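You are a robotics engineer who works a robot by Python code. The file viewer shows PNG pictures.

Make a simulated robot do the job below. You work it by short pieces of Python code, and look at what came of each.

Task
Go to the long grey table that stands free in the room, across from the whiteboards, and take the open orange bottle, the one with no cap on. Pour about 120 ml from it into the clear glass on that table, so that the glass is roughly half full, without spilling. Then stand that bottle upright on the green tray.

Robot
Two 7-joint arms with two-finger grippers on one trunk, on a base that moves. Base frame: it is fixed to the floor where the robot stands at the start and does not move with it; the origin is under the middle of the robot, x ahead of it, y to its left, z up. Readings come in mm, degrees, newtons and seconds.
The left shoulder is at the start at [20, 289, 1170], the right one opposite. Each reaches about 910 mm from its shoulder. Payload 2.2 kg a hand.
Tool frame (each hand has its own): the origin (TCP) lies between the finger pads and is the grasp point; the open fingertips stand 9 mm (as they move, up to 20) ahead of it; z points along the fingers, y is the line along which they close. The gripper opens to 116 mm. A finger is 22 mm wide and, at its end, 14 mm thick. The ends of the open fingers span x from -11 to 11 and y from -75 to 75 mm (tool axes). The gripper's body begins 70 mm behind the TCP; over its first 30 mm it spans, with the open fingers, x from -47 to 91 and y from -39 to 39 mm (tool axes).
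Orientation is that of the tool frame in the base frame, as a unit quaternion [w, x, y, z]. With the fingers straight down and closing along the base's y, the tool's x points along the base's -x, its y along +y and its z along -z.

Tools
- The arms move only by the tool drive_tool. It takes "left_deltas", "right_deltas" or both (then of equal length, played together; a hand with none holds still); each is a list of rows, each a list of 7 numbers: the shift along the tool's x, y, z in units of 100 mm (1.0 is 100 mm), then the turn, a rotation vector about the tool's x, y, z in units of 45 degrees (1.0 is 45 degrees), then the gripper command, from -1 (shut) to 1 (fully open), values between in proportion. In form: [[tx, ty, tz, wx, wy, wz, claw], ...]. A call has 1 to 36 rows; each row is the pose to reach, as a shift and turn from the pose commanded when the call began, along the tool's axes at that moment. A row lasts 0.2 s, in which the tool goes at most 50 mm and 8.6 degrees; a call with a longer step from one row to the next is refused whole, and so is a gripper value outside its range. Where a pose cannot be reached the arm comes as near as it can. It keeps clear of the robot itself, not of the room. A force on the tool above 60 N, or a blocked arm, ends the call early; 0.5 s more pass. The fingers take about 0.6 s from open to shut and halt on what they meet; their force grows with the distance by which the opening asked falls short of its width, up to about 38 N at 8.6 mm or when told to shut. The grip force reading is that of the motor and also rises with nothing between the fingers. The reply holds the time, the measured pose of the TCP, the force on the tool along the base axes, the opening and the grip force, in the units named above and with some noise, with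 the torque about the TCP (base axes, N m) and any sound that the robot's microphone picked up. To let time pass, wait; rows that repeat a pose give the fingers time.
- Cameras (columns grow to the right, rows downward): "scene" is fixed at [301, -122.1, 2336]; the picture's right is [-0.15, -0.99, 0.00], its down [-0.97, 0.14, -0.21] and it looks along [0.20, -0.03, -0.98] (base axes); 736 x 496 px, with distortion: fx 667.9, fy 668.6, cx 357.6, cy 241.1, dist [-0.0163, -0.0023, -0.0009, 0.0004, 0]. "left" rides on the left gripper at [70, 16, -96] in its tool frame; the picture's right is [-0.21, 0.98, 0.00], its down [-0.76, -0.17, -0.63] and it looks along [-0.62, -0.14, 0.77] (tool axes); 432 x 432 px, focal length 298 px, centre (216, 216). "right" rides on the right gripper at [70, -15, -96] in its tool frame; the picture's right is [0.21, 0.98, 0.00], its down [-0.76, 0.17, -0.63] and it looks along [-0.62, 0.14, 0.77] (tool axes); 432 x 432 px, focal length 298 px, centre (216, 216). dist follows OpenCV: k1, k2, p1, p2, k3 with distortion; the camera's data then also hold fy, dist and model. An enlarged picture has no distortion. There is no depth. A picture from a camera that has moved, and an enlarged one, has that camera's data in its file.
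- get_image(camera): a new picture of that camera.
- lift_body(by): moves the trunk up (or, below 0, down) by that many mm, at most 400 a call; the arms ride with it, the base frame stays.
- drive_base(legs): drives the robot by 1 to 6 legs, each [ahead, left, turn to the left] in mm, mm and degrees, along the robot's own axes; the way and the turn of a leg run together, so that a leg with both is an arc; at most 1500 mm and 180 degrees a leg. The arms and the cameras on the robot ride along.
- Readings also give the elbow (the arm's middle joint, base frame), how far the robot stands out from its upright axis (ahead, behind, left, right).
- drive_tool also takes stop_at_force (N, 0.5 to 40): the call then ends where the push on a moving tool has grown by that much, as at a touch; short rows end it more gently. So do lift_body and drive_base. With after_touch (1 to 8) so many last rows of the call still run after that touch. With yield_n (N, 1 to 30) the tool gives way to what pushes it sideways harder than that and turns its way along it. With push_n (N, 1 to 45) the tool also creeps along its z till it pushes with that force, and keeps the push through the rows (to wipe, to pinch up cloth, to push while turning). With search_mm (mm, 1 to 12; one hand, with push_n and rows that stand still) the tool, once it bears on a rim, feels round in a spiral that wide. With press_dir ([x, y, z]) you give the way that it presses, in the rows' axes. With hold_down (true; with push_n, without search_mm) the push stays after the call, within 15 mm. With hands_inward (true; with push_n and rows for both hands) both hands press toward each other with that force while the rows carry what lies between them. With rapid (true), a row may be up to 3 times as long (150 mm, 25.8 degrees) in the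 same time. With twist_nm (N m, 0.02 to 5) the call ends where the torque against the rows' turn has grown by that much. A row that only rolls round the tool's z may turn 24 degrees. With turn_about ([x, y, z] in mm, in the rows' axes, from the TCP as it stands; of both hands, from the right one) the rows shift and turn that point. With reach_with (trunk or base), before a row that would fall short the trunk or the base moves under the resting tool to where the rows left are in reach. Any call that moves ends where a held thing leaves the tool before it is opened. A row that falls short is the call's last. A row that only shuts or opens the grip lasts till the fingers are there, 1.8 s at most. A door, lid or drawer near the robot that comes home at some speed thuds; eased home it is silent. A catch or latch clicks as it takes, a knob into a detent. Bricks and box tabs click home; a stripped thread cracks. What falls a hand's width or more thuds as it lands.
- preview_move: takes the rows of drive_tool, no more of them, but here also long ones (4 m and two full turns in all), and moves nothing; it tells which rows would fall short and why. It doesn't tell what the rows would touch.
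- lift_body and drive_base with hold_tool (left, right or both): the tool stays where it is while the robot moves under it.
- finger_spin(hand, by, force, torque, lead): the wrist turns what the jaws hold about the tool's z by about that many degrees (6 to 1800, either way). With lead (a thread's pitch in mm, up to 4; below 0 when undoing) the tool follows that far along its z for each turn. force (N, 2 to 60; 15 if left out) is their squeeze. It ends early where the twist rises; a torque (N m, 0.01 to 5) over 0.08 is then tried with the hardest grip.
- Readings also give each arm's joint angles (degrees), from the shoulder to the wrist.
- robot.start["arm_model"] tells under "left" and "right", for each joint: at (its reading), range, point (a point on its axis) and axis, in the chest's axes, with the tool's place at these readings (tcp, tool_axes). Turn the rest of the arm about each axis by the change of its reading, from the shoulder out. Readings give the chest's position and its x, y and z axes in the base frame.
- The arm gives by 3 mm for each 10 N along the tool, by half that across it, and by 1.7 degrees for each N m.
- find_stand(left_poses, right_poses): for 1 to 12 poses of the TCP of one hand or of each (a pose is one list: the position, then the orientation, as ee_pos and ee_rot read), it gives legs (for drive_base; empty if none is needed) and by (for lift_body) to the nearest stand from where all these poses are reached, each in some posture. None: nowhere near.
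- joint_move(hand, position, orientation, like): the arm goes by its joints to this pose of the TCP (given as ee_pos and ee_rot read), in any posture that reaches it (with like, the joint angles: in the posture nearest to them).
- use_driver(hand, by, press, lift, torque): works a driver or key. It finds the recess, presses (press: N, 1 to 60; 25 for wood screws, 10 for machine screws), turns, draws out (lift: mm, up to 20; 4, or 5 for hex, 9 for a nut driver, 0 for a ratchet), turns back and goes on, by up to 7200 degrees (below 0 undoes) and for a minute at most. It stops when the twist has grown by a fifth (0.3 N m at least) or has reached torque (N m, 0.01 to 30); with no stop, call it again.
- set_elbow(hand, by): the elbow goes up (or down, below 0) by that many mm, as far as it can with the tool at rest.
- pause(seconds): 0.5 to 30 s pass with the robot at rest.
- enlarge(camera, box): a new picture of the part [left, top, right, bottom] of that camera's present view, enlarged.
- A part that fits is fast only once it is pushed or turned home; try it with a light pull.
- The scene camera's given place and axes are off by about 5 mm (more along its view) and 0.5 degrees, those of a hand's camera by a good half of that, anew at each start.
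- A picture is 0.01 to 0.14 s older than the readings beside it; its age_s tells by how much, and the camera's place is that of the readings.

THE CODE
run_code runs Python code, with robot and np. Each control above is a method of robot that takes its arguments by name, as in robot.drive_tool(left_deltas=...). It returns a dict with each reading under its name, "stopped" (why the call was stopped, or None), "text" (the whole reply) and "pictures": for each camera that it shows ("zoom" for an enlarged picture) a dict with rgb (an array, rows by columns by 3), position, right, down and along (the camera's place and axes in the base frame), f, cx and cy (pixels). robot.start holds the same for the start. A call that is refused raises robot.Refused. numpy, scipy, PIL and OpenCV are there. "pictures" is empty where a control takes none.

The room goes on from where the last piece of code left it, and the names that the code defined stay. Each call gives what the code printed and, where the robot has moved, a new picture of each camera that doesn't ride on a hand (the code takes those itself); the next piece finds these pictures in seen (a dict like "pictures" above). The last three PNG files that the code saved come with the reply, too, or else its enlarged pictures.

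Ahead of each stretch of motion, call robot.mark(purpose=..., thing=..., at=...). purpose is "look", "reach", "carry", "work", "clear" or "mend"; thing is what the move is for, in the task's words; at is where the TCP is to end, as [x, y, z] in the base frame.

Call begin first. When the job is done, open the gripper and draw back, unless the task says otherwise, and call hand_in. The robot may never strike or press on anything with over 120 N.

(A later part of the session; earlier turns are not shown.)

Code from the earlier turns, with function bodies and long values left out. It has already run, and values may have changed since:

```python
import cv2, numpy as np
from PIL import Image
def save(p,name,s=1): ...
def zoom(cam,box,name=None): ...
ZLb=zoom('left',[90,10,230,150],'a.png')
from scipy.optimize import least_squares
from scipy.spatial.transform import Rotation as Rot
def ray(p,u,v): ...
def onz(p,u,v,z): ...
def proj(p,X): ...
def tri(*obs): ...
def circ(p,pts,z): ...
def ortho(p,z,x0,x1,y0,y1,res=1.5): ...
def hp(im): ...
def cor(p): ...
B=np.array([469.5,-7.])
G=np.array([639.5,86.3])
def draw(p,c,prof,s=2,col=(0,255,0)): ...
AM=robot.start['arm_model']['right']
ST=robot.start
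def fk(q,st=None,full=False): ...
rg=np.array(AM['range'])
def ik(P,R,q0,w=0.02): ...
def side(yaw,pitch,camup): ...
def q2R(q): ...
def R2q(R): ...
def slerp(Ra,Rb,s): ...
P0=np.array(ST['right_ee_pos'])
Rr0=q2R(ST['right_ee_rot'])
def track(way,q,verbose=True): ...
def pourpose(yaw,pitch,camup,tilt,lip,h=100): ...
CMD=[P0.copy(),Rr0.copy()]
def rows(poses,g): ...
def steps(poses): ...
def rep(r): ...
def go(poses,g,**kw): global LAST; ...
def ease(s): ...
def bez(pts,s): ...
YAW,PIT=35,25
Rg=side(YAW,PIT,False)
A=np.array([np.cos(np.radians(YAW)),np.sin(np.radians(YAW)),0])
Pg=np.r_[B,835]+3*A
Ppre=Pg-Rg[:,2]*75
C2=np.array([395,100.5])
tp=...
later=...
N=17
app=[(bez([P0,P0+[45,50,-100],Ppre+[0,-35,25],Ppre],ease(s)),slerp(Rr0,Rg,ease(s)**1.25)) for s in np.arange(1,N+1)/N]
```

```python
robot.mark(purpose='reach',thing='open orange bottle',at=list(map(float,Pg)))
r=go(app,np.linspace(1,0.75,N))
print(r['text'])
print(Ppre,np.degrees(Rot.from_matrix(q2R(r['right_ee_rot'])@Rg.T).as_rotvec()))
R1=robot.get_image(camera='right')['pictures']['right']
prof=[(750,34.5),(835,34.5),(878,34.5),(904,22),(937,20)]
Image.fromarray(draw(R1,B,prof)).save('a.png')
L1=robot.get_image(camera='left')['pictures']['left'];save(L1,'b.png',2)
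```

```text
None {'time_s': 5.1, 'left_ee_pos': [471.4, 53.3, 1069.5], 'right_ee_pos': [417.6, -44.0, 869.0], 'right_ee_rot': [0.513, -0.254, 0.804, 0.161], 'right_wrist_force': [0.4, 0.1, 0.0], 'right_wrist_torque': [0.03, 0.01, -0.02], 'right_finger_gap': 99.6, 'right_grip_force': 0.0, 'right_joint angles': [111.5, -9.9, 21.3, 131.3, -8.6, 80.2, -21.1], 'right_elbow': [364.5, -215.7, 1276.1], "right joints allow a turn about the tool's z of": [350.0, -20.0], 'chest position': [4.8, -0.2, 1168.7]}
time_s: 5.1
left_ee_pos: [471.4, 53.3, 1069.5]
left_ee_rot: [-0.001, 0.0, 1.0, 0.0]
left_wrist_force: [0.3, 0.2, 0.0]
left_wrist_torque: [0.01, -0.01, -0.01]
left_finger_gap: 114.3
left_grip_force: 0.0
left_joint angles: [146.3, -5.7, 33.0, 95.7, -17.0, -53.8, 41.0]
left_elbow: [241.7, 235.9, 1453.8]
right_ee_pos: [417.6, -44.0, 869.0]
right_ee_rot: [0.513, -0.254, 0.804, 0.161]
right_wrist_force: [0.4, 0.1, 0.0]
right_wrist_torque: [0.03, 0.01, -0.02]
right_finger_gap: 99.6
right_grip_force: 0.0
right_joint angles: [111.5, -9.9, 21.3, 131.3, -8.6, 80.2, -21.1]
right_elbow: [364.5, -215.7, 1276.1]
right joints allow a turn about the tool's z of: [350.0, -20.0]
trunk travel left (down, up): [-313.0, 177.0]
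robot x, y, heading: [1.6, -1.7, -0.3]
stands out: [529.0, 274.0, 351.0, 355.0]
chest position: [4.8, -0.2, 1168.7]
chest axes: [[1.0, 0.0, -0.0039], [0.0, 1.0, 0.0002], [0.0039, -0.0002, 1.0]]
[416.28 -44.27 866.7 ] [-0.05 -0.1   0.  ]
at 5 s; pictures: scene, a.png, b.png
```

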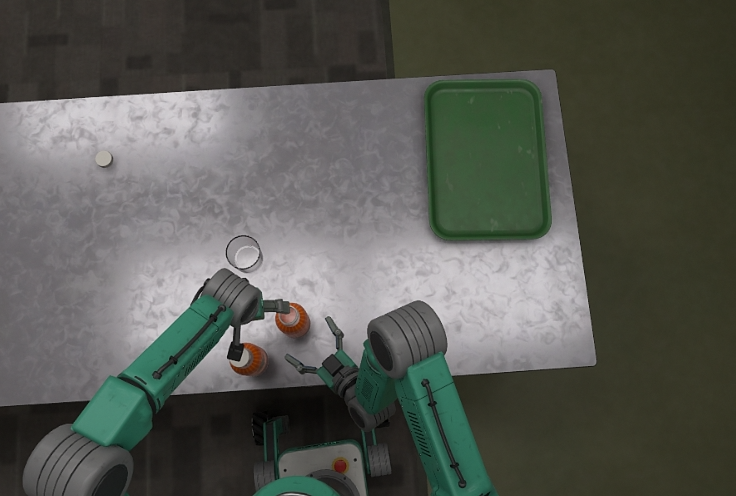

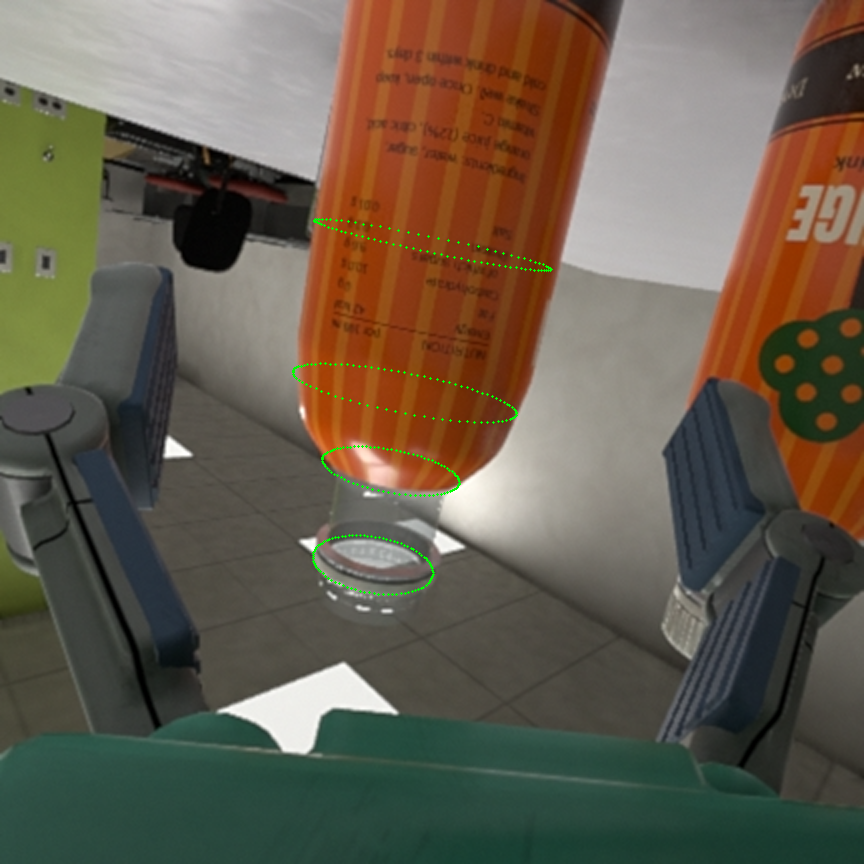

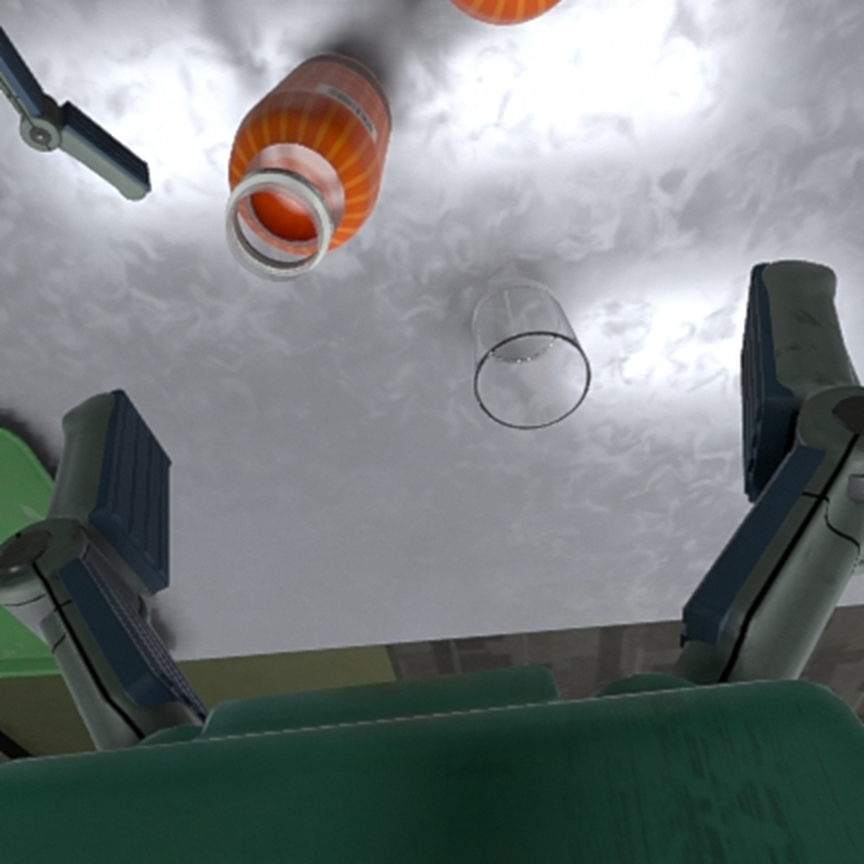

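```python
ZR1=zoom('right',[130,190,260,320]);save(ZR1,'a.png',2)
ZSb2=zoom('scene',[262,290,324,350])
ZR2=zoom('right',[100,0,340,240]);Image.fromarray(np.asarray(ZR2['rgb']).astype(np.uint8)[::-1,::-1]).resize((864,864),Image.LANCZOS).save('b.png')
print(R1['position'])
```

```text
[ 329.6 -122.9  846.2]
at 5 s; pictures: a.png, b.png
```

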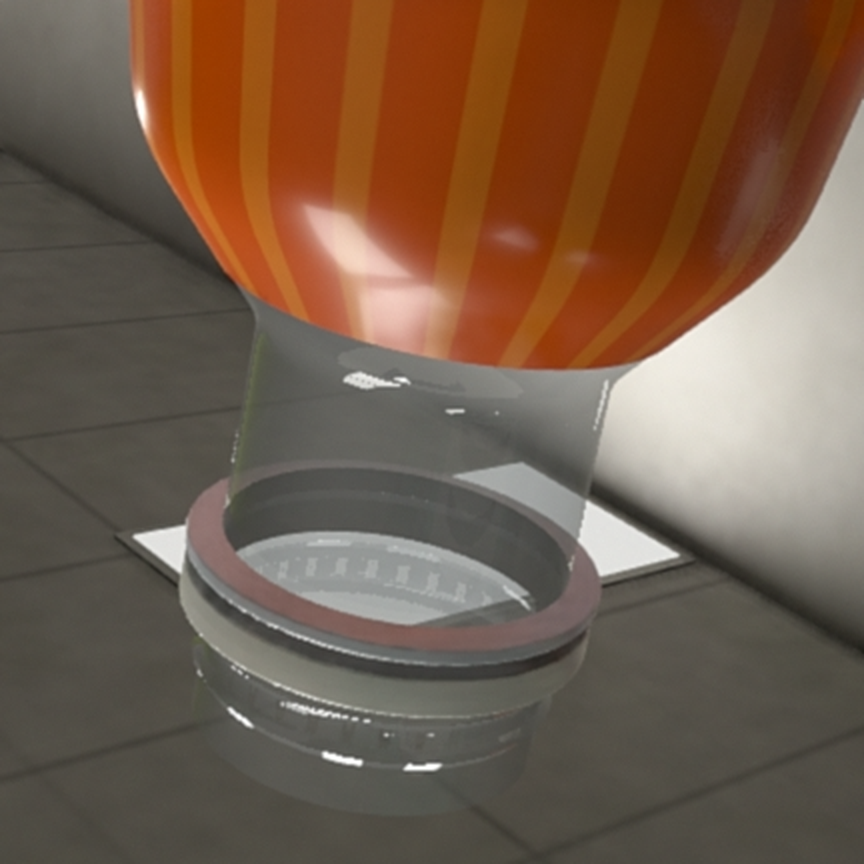

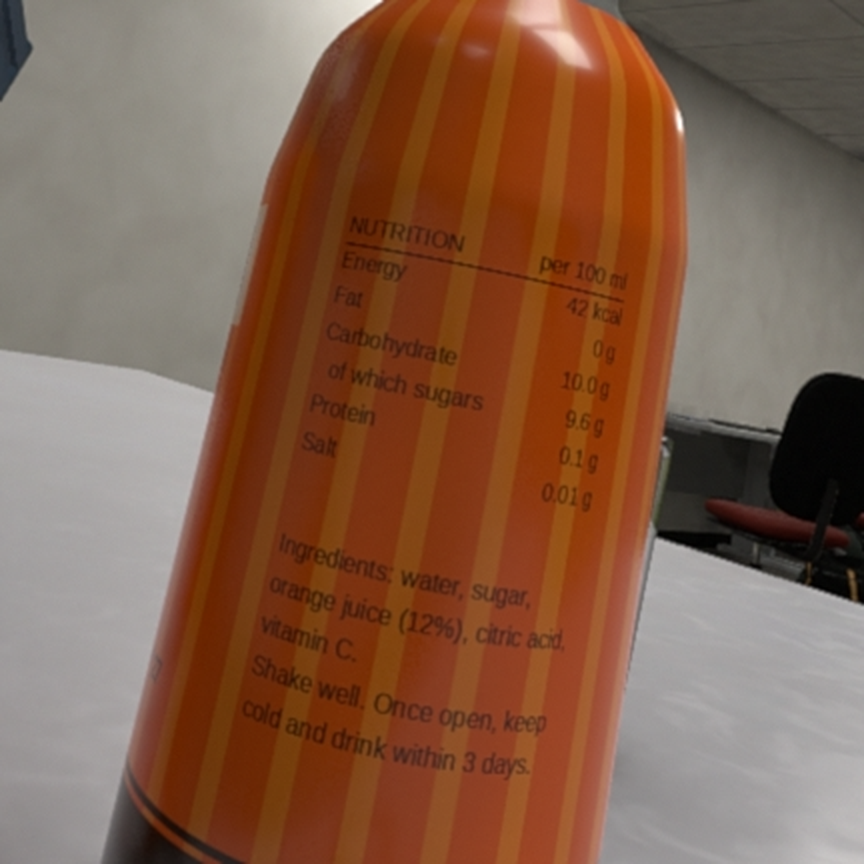

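```python
def sil(p,u,v,c):
    o,d=ray(p,u,v);t=np.dot(c-o[:2],d[:2])/np.dot(d[:2],d[:2]);X=o+t*d
    n=np.array([-d[1],d[0]])/np.linalg.norm(d[:2]);return round(float((X[:2]-c)@n),1),round(float(X[2]),1)
for uv in [(131,20),(133,110),(165,180),(222,270),(254,318),(228,490),(187,540),(180,595),(192,665),(195,715),(862,95),(800,240),(740,295),(660,355),(615,385),(580,550),(602,595),(585,660),(548,710),(525,770)]: print(uv,sil(ZR1,uv[0]/2,uv[1]/2,B))
for uv in [(347,2),(312,250),(620,5),(552,290)]: print(uv,sil(R1,uv[0]/2,uv[1]/2,B))
top=[(200,730),(240,770),(300,798),(380,815),(450,812),(505,793)]
for z in range(942,958,3): print(z,circ(ZR1,np.array(top)/2,z),circ(ZLb,[(76,340),(95,378),(125,398),(150,403),(185,398)],z))
fl=[(187,530),(215,485),(320,461),(450,478),(560,530),(602,592),(560,640),(470,652),(340,635),(230,590)]
for z in range(924,938,3): print('flange',z,circ(ZR1,np.array(fl)/2,z))
print('glass edge',sil(ZR2,432-670/2,432-440/2,G),sil(ZR2,432-628/2,432-690/2,G))
```

```text
(131, 20) (-31.9, 882.2)
(133, 110) (-30.6, 890.4)
(165, 180) (-26.8, 896.7)
(222, 270) (-20.4, 904.8)
(254, 318) (-16.7, 909.2)
(228, 490) (-16.4, 927.0)
(187, 540) (-19.5, 932.7)
(180, 595) (-19.3, 938.6)
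(192, 665) (-17.0, 946.1)
(195, 715) (-15.9, 951.6)
(862, 95) (35.0, 876.0)
(800, 240) (32.5, 890.6)
(740, 295) (28.2, 897.2)
(660, 355) (22.1, 905.0)
(615, 385) (18.5, 909.1)
(580, 550) (18.6, 926.5)
(602, 595) (21.6, 930.5)
(585, 660) (21.4, 937.7)
(548, 710) (18.8, 944.1)
(525, 770) (17.8, 951.2)
(347, 2) (-34.1, 780.9)
(312, 250) (-33.9, 843.0)
(620, 5) (36.1, 767.9)
(552, 290) (36.2, 840.5)
942 (array([459.2, -14.3,  16.4]), 0.04) (array([472.6, -10.5,  17.2]), 0.21)
945 (array([463.3, -10.9,  16.9]), 0.04) (array([471.6,  -9.4,  17. ]), 0.21)
948 (array([467.3,  -7.5,  17.4]), 0.04) (array([470.6,  -8.4,  16.8]), 0.2)
951 (array([471.4,  -4.1,  18. ]), 0.04) (array([469.7,  -7.4,  16.6]), 0.2)
954 (array([475.4,  -0.7,  18.5]), 0.04) (array([468.7,  -6.3,  16.3]), 0.2)
957 (array([479.5,   2.7,  19. ]), 0.04) (array([467.7,  -5.3,  16.1]), 0.19)
flange 924 (array([458. , -15.5,  18.9]), 0.27)
flange 927 (array([462.9, -11.4,  19.6]), 0.28)
flange 930 (array([467.9,  -7.3,  20.4]), 0.3)
flange 933 (array([472.8,  -3.1,  21.1]), 0.31)
flange 936 (array([477.8,   1. ,  21.8]), 0.32)
glass edge (-37.1, 832.1) (-35.1, 757.0)
at 5 s; pictures: none, as the robot has not moved
```

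```python
r=robot.pause(seconds=2);print(r['text']);TARE=r
B=np.array([469.2,-6.5]);Pg=np.r_[B,834]+2*A
n=7
ins=[(CMD[0]+(Pg-CMD[0])*ease(s),Rg) for s in np.arange(1,n+1)/n]
r=go(ins+[(Pg,Rg)],[0.75]*(n-2)+[0.65,0.55,-1])
print(r['text'])
R2=robot.get_image(camera='right')['pictures']['right']
prof=[(750,35),(835,35),(872,35),(904,22),(931,20.5),(950,17)]
Image.fromarray(draw(R2,B,prof)).save('a.png')
L2=robot.get_image(camera='left')['pictures']['left'];Image.fromarray(draw(L2,B,prof)).save('b.png')
```

```text
time_s: 7.1
left_ee_pos: [471.4, 53.2, 1069.4]
left_ee_rot: [-0.001, 0.0, 1.0, 0.0]
left_wrist_force: [1.1, 0.1, -0.1]
left_mean force: [0.05, -0.06, 0.04]
left_wrist_torque: [0.02, 0.01, -0.02]
left_finger_gap: 114.3
left_grip_force: 0.0
left_joint angles: [146.3, -5.7, 33.0, 95.7, -17.0, -53.8, 41.0]
left_elbow: [241.7, 235.9, 1453.8]
right_ee_pos: [417.5, -44.1, 868.8]
right_ee_rot: [0.512, -0.254, 0.805, 0.161]
right_wrist_force: [1.0, -0.1, -0.5]
right_mean force: [-0.34, -0.04, -0.15]
right_wrist_torque: [0.01, 0.01, 0.0]
right_finger_gap: 99.6
right_grip_force: 0.0
right_joint angles: [111.5, -9.9, 21.3, 131.3, -8.6, 80.2, -21.1]
right_elbow: [364.5, -215.7, 1276.1]
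trunk travel left (down, up): [-313.0, 177.0]
robot x, y, heading: [1.6, -1.7, -0.3]
stands out: [529.0, 274.0, 351.0, 355.0]
chest position: [4.8, -0.2, 1168.7]
chest axes: [[1.0, 0.0, -0.004], [0.0, 1.0, 0.0002], [0.004, -0.0002, 1.0]]
None {'time_s': 9.9, 'left_ee_pos': [471.3, 52.9, 1069.4], 'right_ee_pos': [472.5, -5.0, 835.9], 'right_ee_rot': [0.513, -0.251, 0.805, 0.16], 'right_wrist_force': [0.3, -2.0, 2.4], 'right_wrist_torque': [-0.08, -0.02, -0.04], 'right_finger_gap': 62.9, 'right_grip_force': 35.6, 'right_joint angles': [106.0, -8.9, 24.1, 116.8, -7.9, 69.8, -24.4], 'right_elbow': [371.1, -218.4, 1240.4], "right joints allow a turn about the tool's z of": [350.0, -30.0], 'chest position': [4.8, -0.6, 1169.1]}
time_s: 9.9
left_ee_pos: [471.3, 52.9, 1069.4]
left_ee_rot: [-0.001, 0.0, 1.0, 0.0]
left_wrist_force: [-0.2, -0.2, -0.1]
left_wrist_torque: [-0.01, -0.02, 0.03]
left_finger_gap: 114.3
left_grip_force: 0.0
left_joint angles: [146.2, -5.7, 33.0, 95.7, -17.0, -53.7, 41.0]
left_elbow: [241.7, 235.9, 1453.8]
right_ee_pos: [472.5, -5.0, 835.9]
right_ee_rot: [0.513, -0.251, 0.805, 0.16]
right_wrist_force: [0.3, -2.0, 2.4]
right_wrist_torque: [-0.08, -0.02, -0.04]
right_finger_gap: 62.9
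right_grip_force: 35.6
right_joint angles: [106.0, -8.9, 24.1, 116.8, -7.9, 69.8, -24.4]
right_elbow: [371.1, -218.4, 1240.4]
right joints allow a turn about the tool's z of: [350.0, -30.0]
trunk travel left (down, up): [-313.0, 177.0]
robot x, y, heading: [1.6, -1.7, -0.3]
stands out: [529.0, 274.0, 351.0, 355.0]
chest position: [4.8, -0.6, 1169.1]
chest axes: [[1.0, 0.0, -0.0039], [0.0, 1.0, 0.0005], [0.0039, -0.0005, 1.0]]
at 10 s; pictures: scene, a.png, b.png
```

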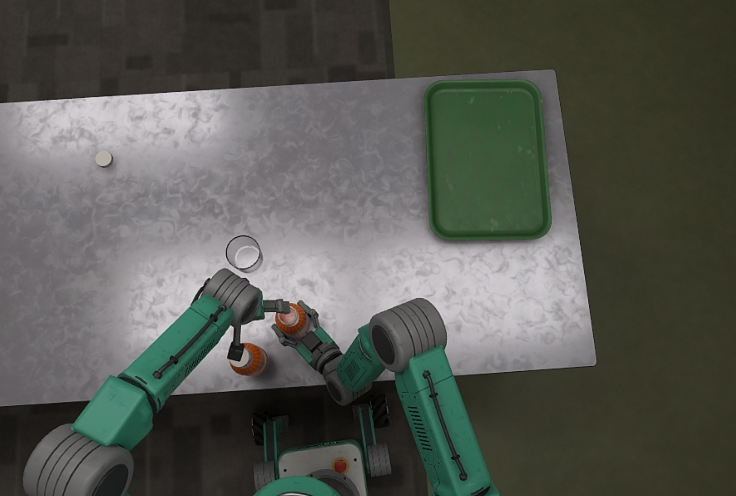

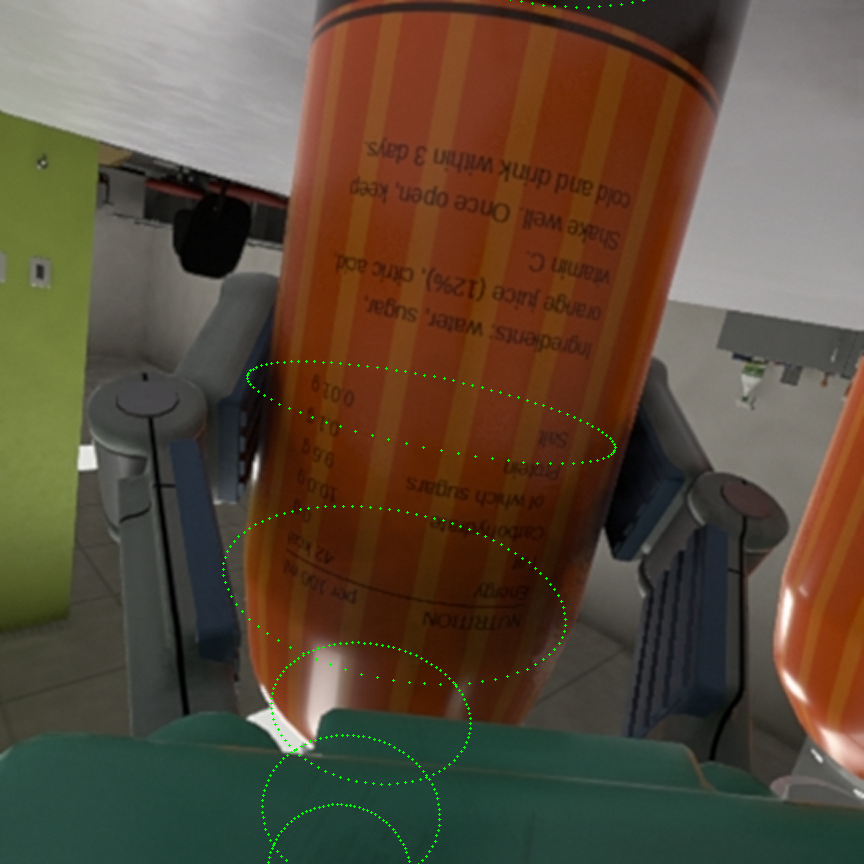

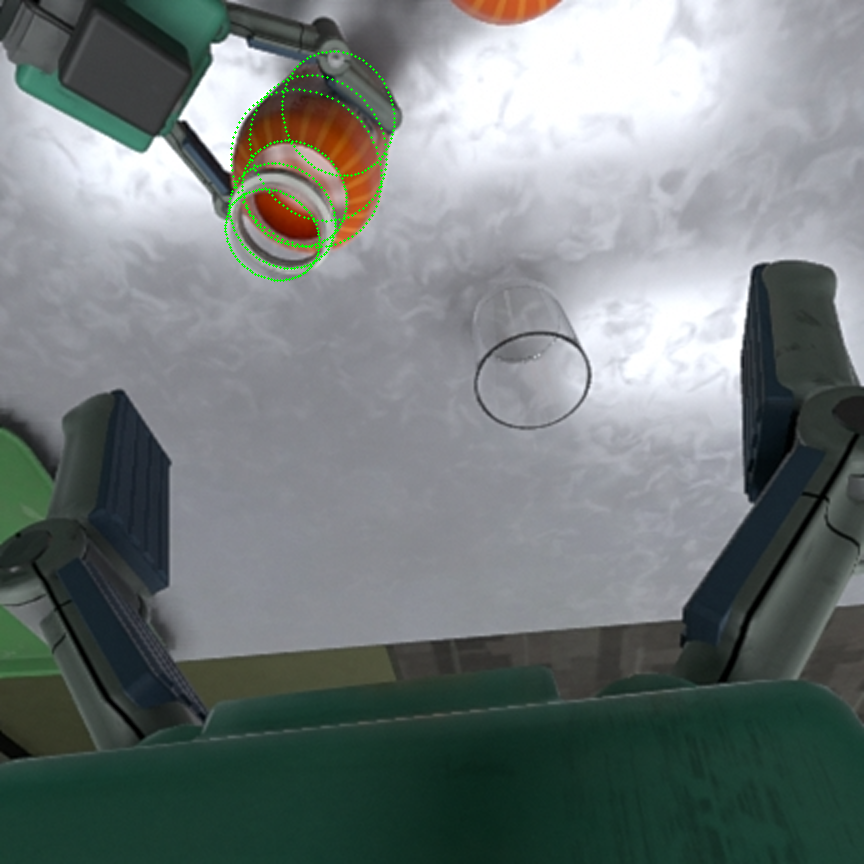

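```python
Pm=np.array(r['right_ee_pos']);Rm=q2R(r['right_ee_rot'])
MOUTH_T=Rm.T@(np.r_[B+[-0.3,0.5],950]-Pm);AX_T=Rm.T@np.array([0,0,1.]);print(MOUTH_T,AX_T)
GRASP=r
zs=np.array([743,750,872,882,890,897,905,909,928,930,938,940,950]);ro=np.array([29,34.5,34.5,33.3,31.6,27.5,21.2,17.6,17.5,20.5,20.4,18,17])
ri=np.array([28,33.5,33.5,32.3,30.6,26.5,20.2,16.6,16.5,16.3,16.3,16.3,16])
zz=np.arange(745,950,0.5);rr=np.interp(zz,zs,ri)
def Vmax(t,head=0):
    t=np.radians(t) # liquid where x>=x0 (x toward pour side)
    x0=16-((950-zz)*np.cos(t)+head)/np.sin(t);u=np.clip(x0/rr,-1,1)
    return (rr**2*(np.arccos(u)-u*np.sqrt(1-u*u))).sum()*0.5/1000
print([(t,round(Vmax(t))) for t in range(50,96,3)])
PY=32
a_=np.array([np.cos(np.radians(PY)),np.sin(np.radians(PY)),0]);D=np.array([-a_[1],a_[0],0])
Rup=Rot.from_euler('z',PY-YAW,degrees=True).as_matrix()@Rm
LIP_T=MOUTH_T+Rup.T@D*17
G=np.array([639.3,87.0])
def ppose(t,back=None,z=None):
    R=Rot.from_rotvec(-a_*np.radians(t)).as_matrix()@Rup
    if back is None: back=np.interp(t,[0,25,45,60,70,80,95],[85,55,32,16,12,12,12])
    if z is None: z=np.interp(t,[0,25,45,55,60,65,70,75,80,85,95],[980,963,924,896,881,867,857,853,850,848,846])
    lip=np.r_[G,z]-D*back
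    return lip-R@LIP_T,R
th=np.linspace(0,2*np.pi,48,endpoint=False)
e1=np.cross(AX_T,[0,1,0]);e1/=np.linalg.norm(e1);e2=np.cross(AX_T,e1)
BP=np.array([MOUTH_T+AX_T*(z-950)+np.interp(z,zs,ro)*(e1*np.cos(t)+e2*np.sin(t)) for z in np.arange(743,951,1.5) for t in th])
HP=np.array([[x,y,z] for x in(-11,11) for y in(-62,62) for z in(15,-30)]+[[x,y,z] for x in(-47,91) for y in(-39,39) for z in(-70,-100)])
def clr(pose):
    out=[]
    for Q in (BP,HP):
        W=pose[0]+Q@pose[1].T;rad=np.linalg.norm(W[:,:2]-G,axis=1);zc=np.clip(W[:,2],743,832)
        out+=[round(float(np.hypot(rad-np.interp(zc,[743,832],[35,39.7]),W[:,2]-zc).min()),1),round(float(W[:,2].min()-743),1)]
    return out
for t in [0,15,25,35,45,50,55,60,65,70,75,80,85,90]: print(t,ppose(t)[0].round(),clr(ppose(t)))
N=18
Pe,Re=ppose(45)
car=[(bez([CMD[0],CMD[0]+[0,0,50],Pe+[-40,-25,45],Pe],ease(s)),slerp(CMD[1],Re,ease(np.clip((s-0.3)/0.7,0,1)))) for s in np.arange(1,N+1)/N]
print(steps(car))
for p in car: print(p[0].round(),clr(p),(p[0]+p[1]@MOUTH_T).round())
print(robot.preview_move(right_deltas=rows(car+[ppose(t) for t in range(48,97,3)],-1))['text'])
```

```text
[-101.93    1.23  -51.39] [-0.91  0.   -0.42]
[(50, 560), (53, 558), (56, 553), (59, 546), (62, 536), (65, 523), (68, 506), (71, 482), (74, 449), (77, 400), (80, 336), (83, 267), (86, 196), (89, 130), (92, 70), (95, 26)]
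0 [697.   1. 866.] [27.8, 30.0, 18.0, 70.0]
15 [703.  -8. 864.] [44.5, 23.7, 20.2, 59.9]
25 [706. -13. 867.] [51.7, 27.3, 29.1, 59.6]
35 [708. -16. 861.] [49.6, 24.1, 25.8, 51.4]
45 [709. -18. 856.] [42.7, 26.1, 28.7, 47.8]
50 [709. -18. 851.] [35.9, 24.8, 32.1, 43.2]
55 [709. -17. 846.] [28.5, 24.0, 29.9, 39.7]
60 [708. -16. 840.] [21.4, 23.0, 20.5, 35.0]
65 [709. -17. 835.] [17.4, 23.8, 19.1, 29.3]
70 [709. -18. 835.] [13.5, 29.3, 20.3, 28.3]
75 [710. -19. 841.] [12.6, 41.5, 22.5, 34.0]
80 [710. -19. 848.] [12.4, 55.1, 24.5, 41.3]
85 [710. -19. 856.] [13.0, 70.2, 26.2, 50.1]
90 [709. -18. 865.] [14.1, 86.5, 27.7, 60.0]
(np.float64(27.52578285916933), np.float64(5.3540607378977185))
[471.  -5. 835.] [121.5, -0.6, 138.0, 39.4] [467.  -6. 949.]
[472.  -5. 839.] [121.0, 3.1, 137.9, 43.1] [468.  -6. 953.]
[474.  -6. 845.] [119.1, 8.7, 137.2, 48.7] [470.  -7. 959.]
[480.  -7. 851.] [114.8, 15.4, 135.3, 55.4] [476.  -8. 965.]
[490.  -9. 859.] [107.1, 22.7, 132.1, 62.7] [486. -10. 973.]
[505. -11. 866.] [96.0, 29.7, 125.6, 69.7] [501. -12. 980.]
[524. -14. 872.] [82.5, 35.3, 109.7, 75.0] [519. -12. 986.]
[548. -18. 877.] [68.6, 39.2, 90.8, 78.4] [539. -10. 991.]
[575. -21. 881.] [57.4, 41.3, 69.6, 79.7] [562.  -7. 993.]
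[602. -24. 882.] [51.2, 41.8, 49.5, 78.9] [584.  -2. 993.]
[628. -26. 882.] [50.3, 41.0, 34.6, 76.4] [605.   4. 989.]
[652. -26. 879.] [52.4, 39.1, 28.2, 72.3] [623.  12. 983.]
[672. -26. 875.] [54.2, 36.5, 24.8, 67.2] [638.  20. 974.]
[687. -24. 870.] [53.8, 33.6, 27.2, 61.7] [649.  29. 964.]
[697. -22. 865.] [51.1, 30.7, 31.3, 56.4] [656.  37. 954.]
[704. -20. 861.] [47.1, 28.3, 28.8, 51.9] [660.  44. 945.]
[708. -18. 857.] [43.9, 26.7, 28.6, 48.9] [662.  48. 938.]
[709. -18. 856.] [42.7, 26.1, 28.7, 47.8] [663.  50. 936.]
every row is in reach
at 10 s; pictures: scene
```

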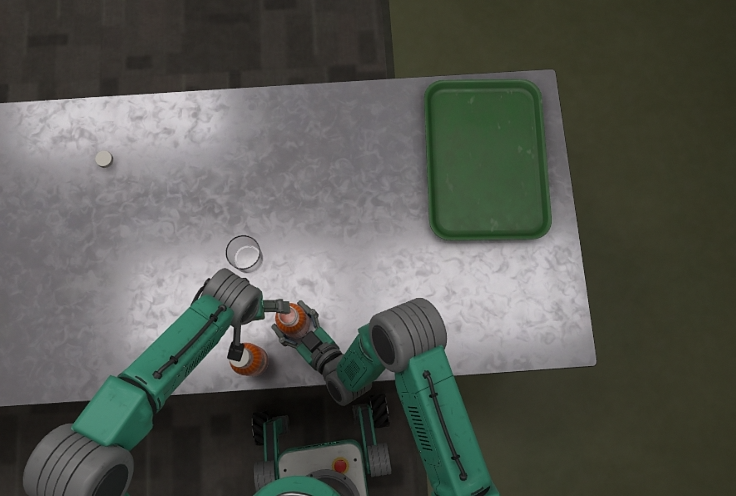

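```python
HP=np.array([[x,y,z] for x in(-11,11) for y in(-62,62) for z in(15,-30)]+[[x,y,z] for x in(-47,91) for y in np.linspace(-39,39,14) for z in(-70,-85,-100)])
print([(t,clr(ppose(t))[2]) for t in range(30,95,5)])
Pe,Re=ppose(40)
car=[(bez([CMD[0],CMD[0]+[0,0,50],Pe+[-35,-30,45],Pe],ease(s)),slerp(CMD[1],Re,ease(np.clip((s-0.3)/0.7,0,1)))) for s in np.arange(1,N+1)/N]
m=min(clr(p)[2] for p in car);print(m);assert m>14
robot.mark(purpose='carry',thing='open orange bottle',at=list(map(float,Pe)))
r=go(car,-1)
r=robot.pause(seconds=5);rep(r);W0=r
print(Pe,np.degrees(Rot.from_matrix(q2R(r['right_ee_rot'])@Re.T).as_rotvec()))
def overlay(p,r,s=2):
    im=draw(p,G,[(832,39.7)],s,(255,255,0))
    P=np.array(r['right_ee_pos']);R=q2R(r['right_ee_rot'])
    Q=np.array([MOUTH_T+AX_T*(z-950)+rad*(e1*np.cos(t)+e2*np.sin(t)) for z,rad in [(750,34.5),(904,22),(931,20.5),(950,17)] for t in th])
    for u,v in proj(p,P+Q@R.T)*s: cv2.circle(im,(int(round(u)),int(round(v))),1,(0,255,0),-1)
    return im
ZL3=zoom('left',[130,100,310,280]);ZS3=cor(zoom('scene',[210,170,360,280]))
Image.fromarray(overlay(ZL3,r)).save('a.png');Image.fromarray(overlay(ZS3,r,1.5)).save('b.png')
R3=robot.get_image(camera='right')['pictures']['right'];save(R3,'c.png',2)
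```

```text
[(30, 28.5), (35, 25.8), (40, 26.1), (45, 28.7), (50, 32.1), (55, 29.9), (60, 20.5), (65, 19.1), (70, 20.3), (75, 22.5), (80, 24.5), (85, 26.2), (90, 27.4)]
26.1
None {'time_s': 14.0, 'left_ee_pos': [471.9, 53.5, 1069.2], 'right_ee_pos': [709.5, -17.1, 861.0], 'right_ee_rot': [0.567, -0.392, 0.712, -0.138], 'right_wrist_force': [-0.5, 0.0, -6.2], 'right_wrist_torque': [0.06, 0.09, -0.05], 'right_finger_gap': 62.9, 'right_grip_force': 35.6, 'right_joint angles': [100.9, -12.5, 19.9, 75.8, 8.4, 47.7, -64.4], 'right_elbow': [371.0, -199.7, 1206.5], "right joints allow a turn about the tool's z of": [360.0, -30.0], 'chest position': [6.0, -0.1, 1167.9]}
None {'time_s': 19.0, 'left_ee_pos': [471.9, 53.5, 1069.2], 'left_mean force': [-0.08, -0.06, 0.1], 'right_ee_pos': [709.3, -18.0, 859.5], 'right_ee_rot': [0.566, -0.392, 0.712, -0.137], 'right_wrist_force': [0.0, 0.2, -5.7], 'right_mean force': [-0.06, 0.11, -5.47], 'right_wrist_torque': [0.06, 0.04, -0.02], 'right_finger_gap': 62.9, 'right_grip_force': 35.5, 'right_joint angles': [100.9, -12.6, 19.9, 75.6, 8.5, 47.5, -64.4], 'right_elbow': [371.0, -199.7, 1206.5], 'chest position': [6.0, -0.1, 1167.9]}
[708.56 -17.2  858.07] [0.22 0.17 0.07]
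at 19 s; pictures: scene, a.png, b.png, c.png
```

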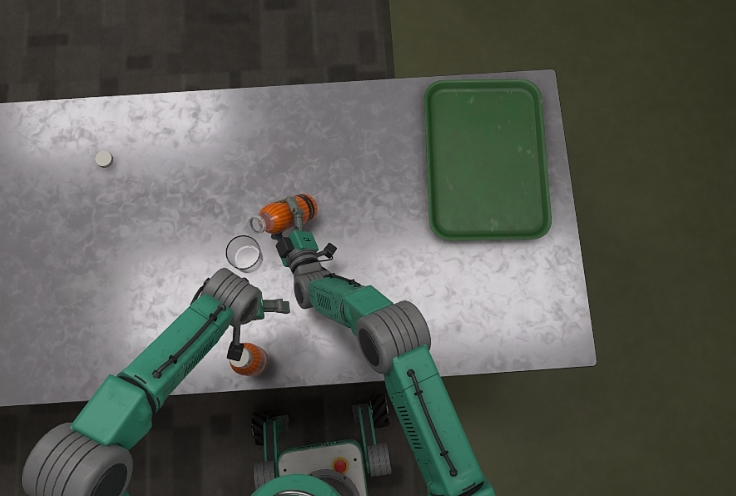

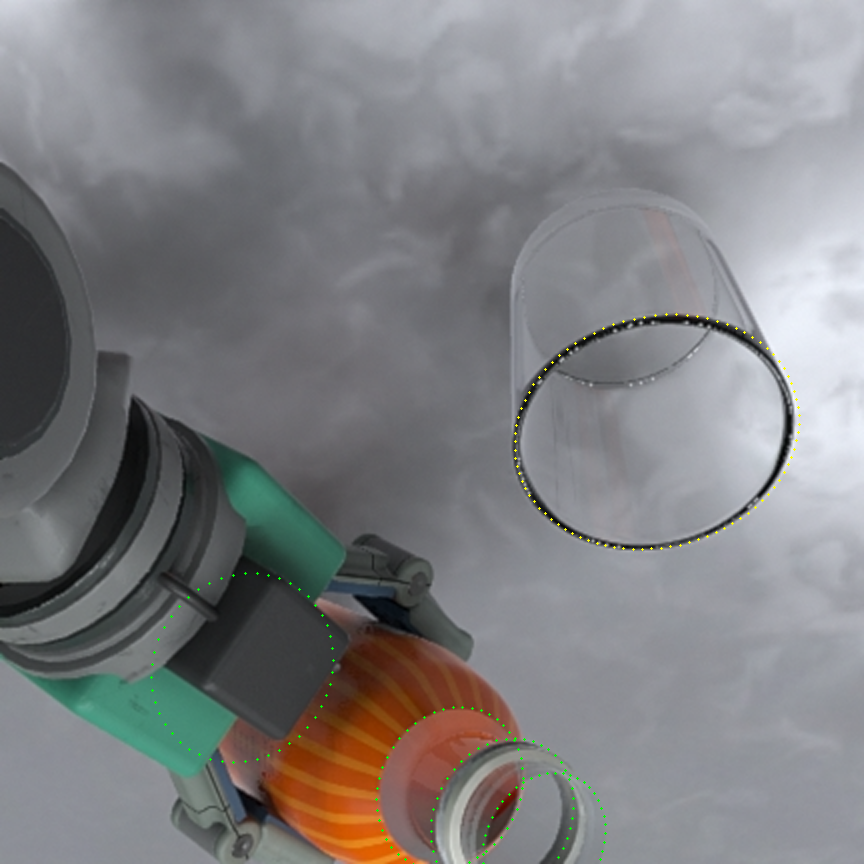

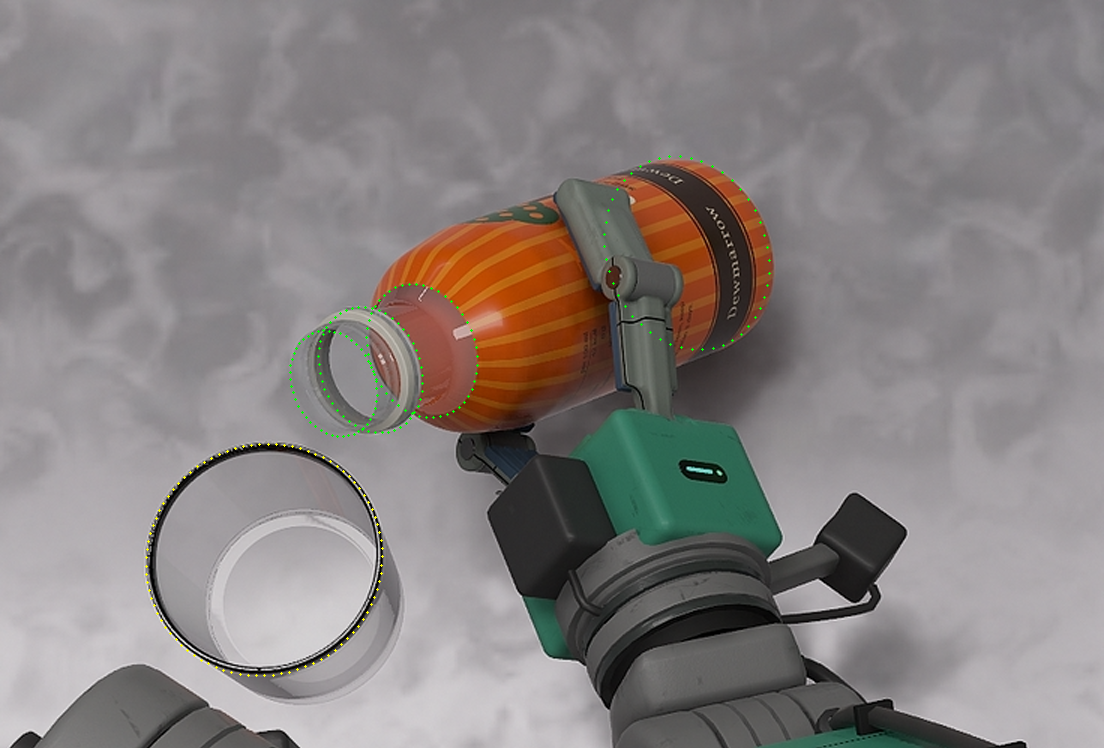

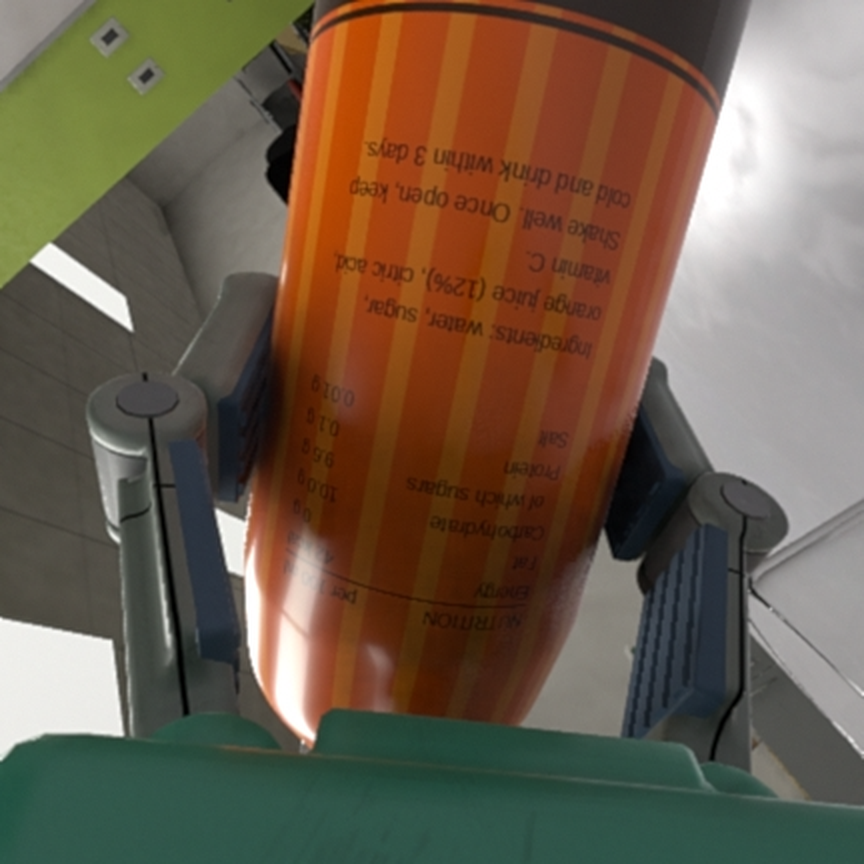

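```python
ZL4=zoom('left',[190,225,280,315]);ZS4=cor(zoom('scene',[240,200,290,245]))
def liqline(p,r,V,s,im):
    P=np.array(r['right_ee_pos']);R=q2R(r['right_ee_rot']);ax=R@AX_T;t=np.degrees(np.arccos(ax[2]))
    hs=np.linspace(-60,15,151);h=np.interp(V,[Vmax(t,x) for x in hs],hs)
    M=P+R@MOUTH_T;zl=M[2]-16*np.sin(np.radians(t))+h
    for a in th:
        W=M+np.outer(zz-950,ax)+np.outer(rr,R@(e1*np.cos(a)+e2*np.sin(a)))
        k=np.where(np.diff(np.sign(W[:,2]-zl))!=0)[0]
        for u,v in proj(p,W[k])*s if len(k) else []: cv2.circle(im,(int(u),int(v)),2,(0,0,255),-1)
    print(V,t,h)
    return im
Image.fromarray(liqline(ZL4,r,520,2,overlay(ZL4,r))).save('a.png');Image.fromarray(liqline(ZS4,r,520,1.5,overlay(ZS4,r,1.5))).save('b.png')
```

```text
520 39.722498436124454 -27.971055527070682
520 39.722498436124454 -27.971055527070682
at 19 s; pictures: a.png, b.png
```

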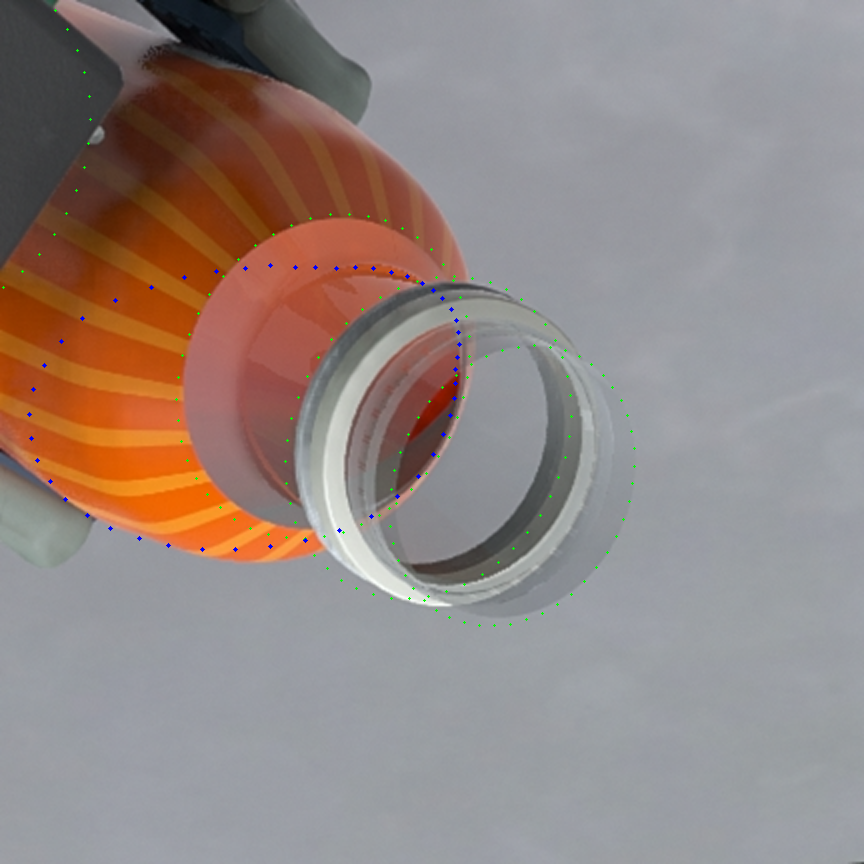

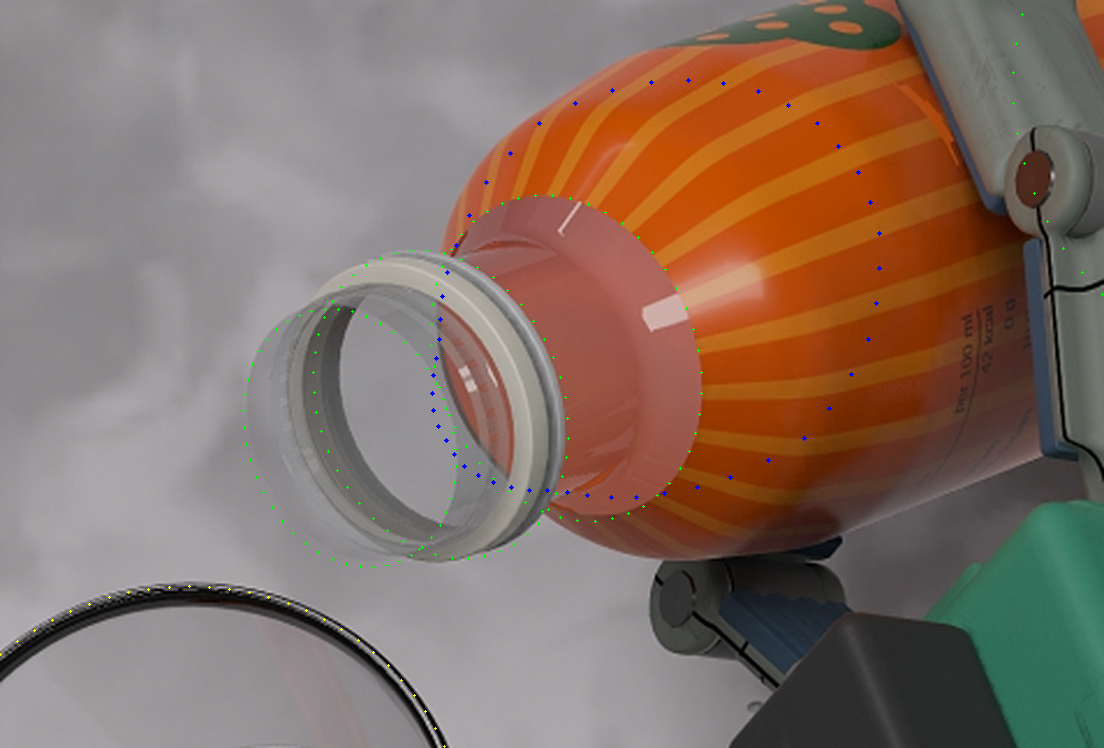

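```python
robot.mark(purpose='work',thing='pour from the open orange bottle into the clear glass',at=list(map(float,ppose(78)[0])))
n=13
r=go([ppose(40+28*(0.6*ease(s)+0.4*(1-(1-s)**2))) for s in np.arange(1,n+1)/n],-1)
def look(r,V=None):
    global ZL5,ZS5
    ZL5=zoom('left',[195,125,305,235]);ZS5=cor(zoom('scene',[218,212,298,276]))
    a=overlay(ZL5,r);b=overlay(ZS5,r,1.5)
    if V: liqline(ZL5,r,V,2,a);liqline(ZS5,r,V,1.5,b)
    Image.fromarray(a).save('a.png');Image.fromarray(b).save('b.png')
look(r,495)
```

```text
None {'time_s': 22.6, 'left_ee_pos': [471.8, 53.6, 1069.2], 'right_ee_pos': [708.4, -17.9, 837.6], 'right_ee_rot': [0.56, -0.479, 0.589, -0.331], 'right_wrist_force': [-0.1, -0.2, -4.9], 'right_wrist_torque': [0.1, 0.06, 0.0], 'right_finger_gap': 62.9, 'right_grip_force': 35.6, 'right_joint angles': [91.1, -12.4, 23.6, 68.5, 8.4, 61.5, -96.3], 'right_elbow': [373.1, -199.0, 1147.1], "right joints allow a turn about the tool's z of": [360.0, -90.0], 'chest position': [6.2, 0.2, 1167.2]}
495 67.95451541155863 -2.0428885583307963
495 67.95451541155863 -2.0428885583307963
at 23 s; pictures: scene, a.png, b.png
```

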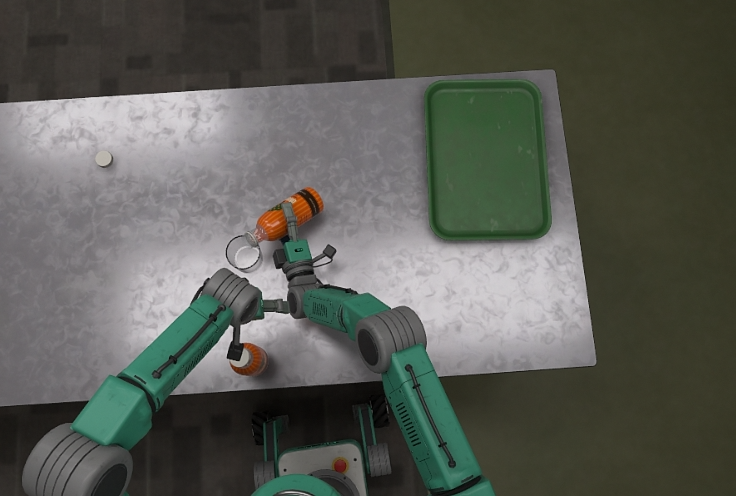

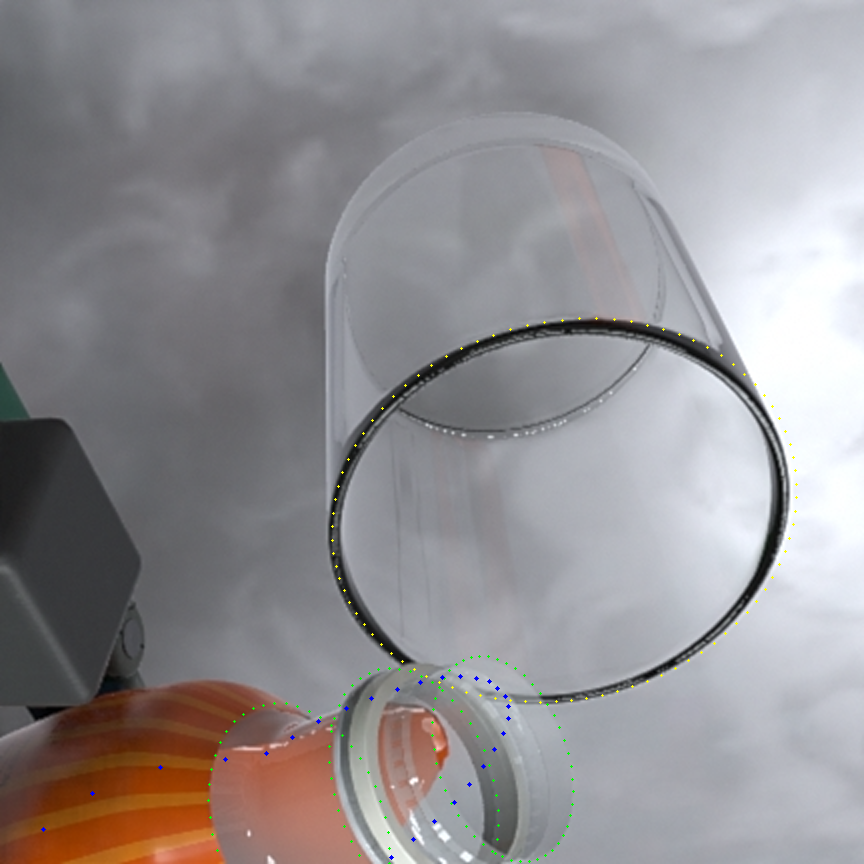

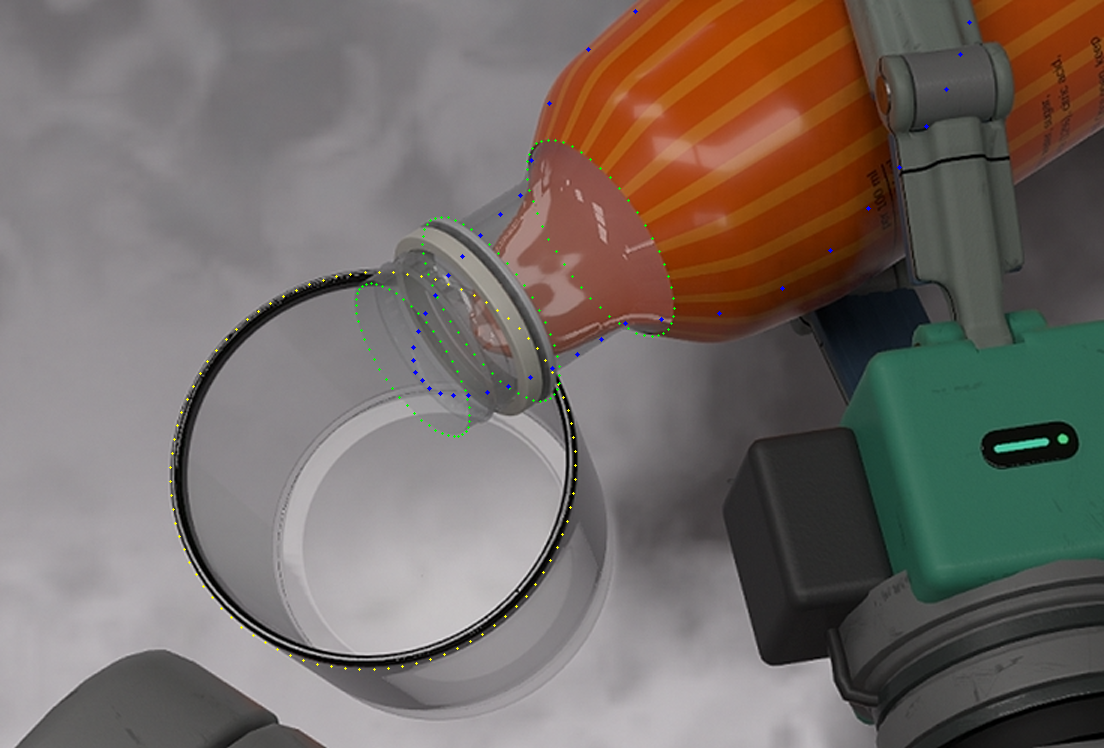

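```python
def pp(t): return ppose(t,back=np.interp(t,[68,74],[12.8,8]))
ts=[69,70.5,72,73.3,74.4,75.3,76.1,76.8,77.4,78,78.5,79]
print([clr(pp(t)) for t in (74,79,82)])
r=go([pp(t) for t in ts],-1)
Za=zoom('left',[195,125,305,235])
r=robot.pause(seconds=2);rep(r)
Zb=zoom('left',[195,125,305,235]);ZS5=cor(zoom('scene',[218,212,298,276]))
def gr(z): return np.interp(z,[750,832],[33,37.4])
def gv(z): return np.pi*(z-750)*(33**2+33*gr(z)+gr(z)**2)/3000
def gz(V): q=np.linspace(750,832,200);return np.interp(V,gv(q),q)
Gc=np.array([639.5,86.3])
Image.fromarray(np.hstack([draw(p,Gc,[(gz(V),gr(gz(V))) for V in (60,120)]) for p in (Za,Zb)])).save('a.png');save(ZS5,'b.png',1.5)
```

```text
[[11.7, 39.0, 19.1, 32.9], [11.6, 52.4, 21.0, 39.8], [12.1, 61.1, 22.1, 44.8]]
None {'time_s': 25.9, 'left_ee_pos': [471.8, 53.7, 1069.2], 'right_ee_pos': [707.9, -16.7, 849.0], 'right_ee_rot': [0.548, -0.505, 0.532, -0.403], 'right_wrist_force': [-0.1, -1.3, -5.6], 'right_wrist_torque': [0.08, 0.05, -0.02], 'right_finger_gap': 62.9, 'right_grip_force': 35.6, 'right_joint angles': [90.5, -13.1, 23.5, 68.2, 7.7, 66.5, -106.0], 'right_elbow': [370.3, -194.5, 1142.9], "right joints allow a turn about the tool's z of": [360.0, -70.0], 'chest position': [6.1, 0.3, 1167.5]}
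None {'time_s': 28.8, 'left_ee_pos': [471.8, 53.6, 1069.2], 'left_mean force': [0.0, -0.11, 0.05], 'right_ee_pos': [707.0, -16.9, 849.8], 'right_ee_rot': [0.548, -0.504, 0.532, -0.402], 'right_wrist_force': [0.1, 0.0, -5.7], 'right_mean force': [-0.09, -0.11, -4.46], 'right_wrist_torque': [0.05, 0.08, -0.02], 'right_finger_gap': 62.9, 'right_grip_force': 35.8, 'right_joint angles': [90.5, -13.1, 23.4, 68.2, 7.7, 66.5, -106.0], 'right_elbow': [370.3, -194.5, 1142.9], 'chest position': [6.1, 0.3, 1167.5]}
at 30 s; pictures: scene, a.png, b.png
```

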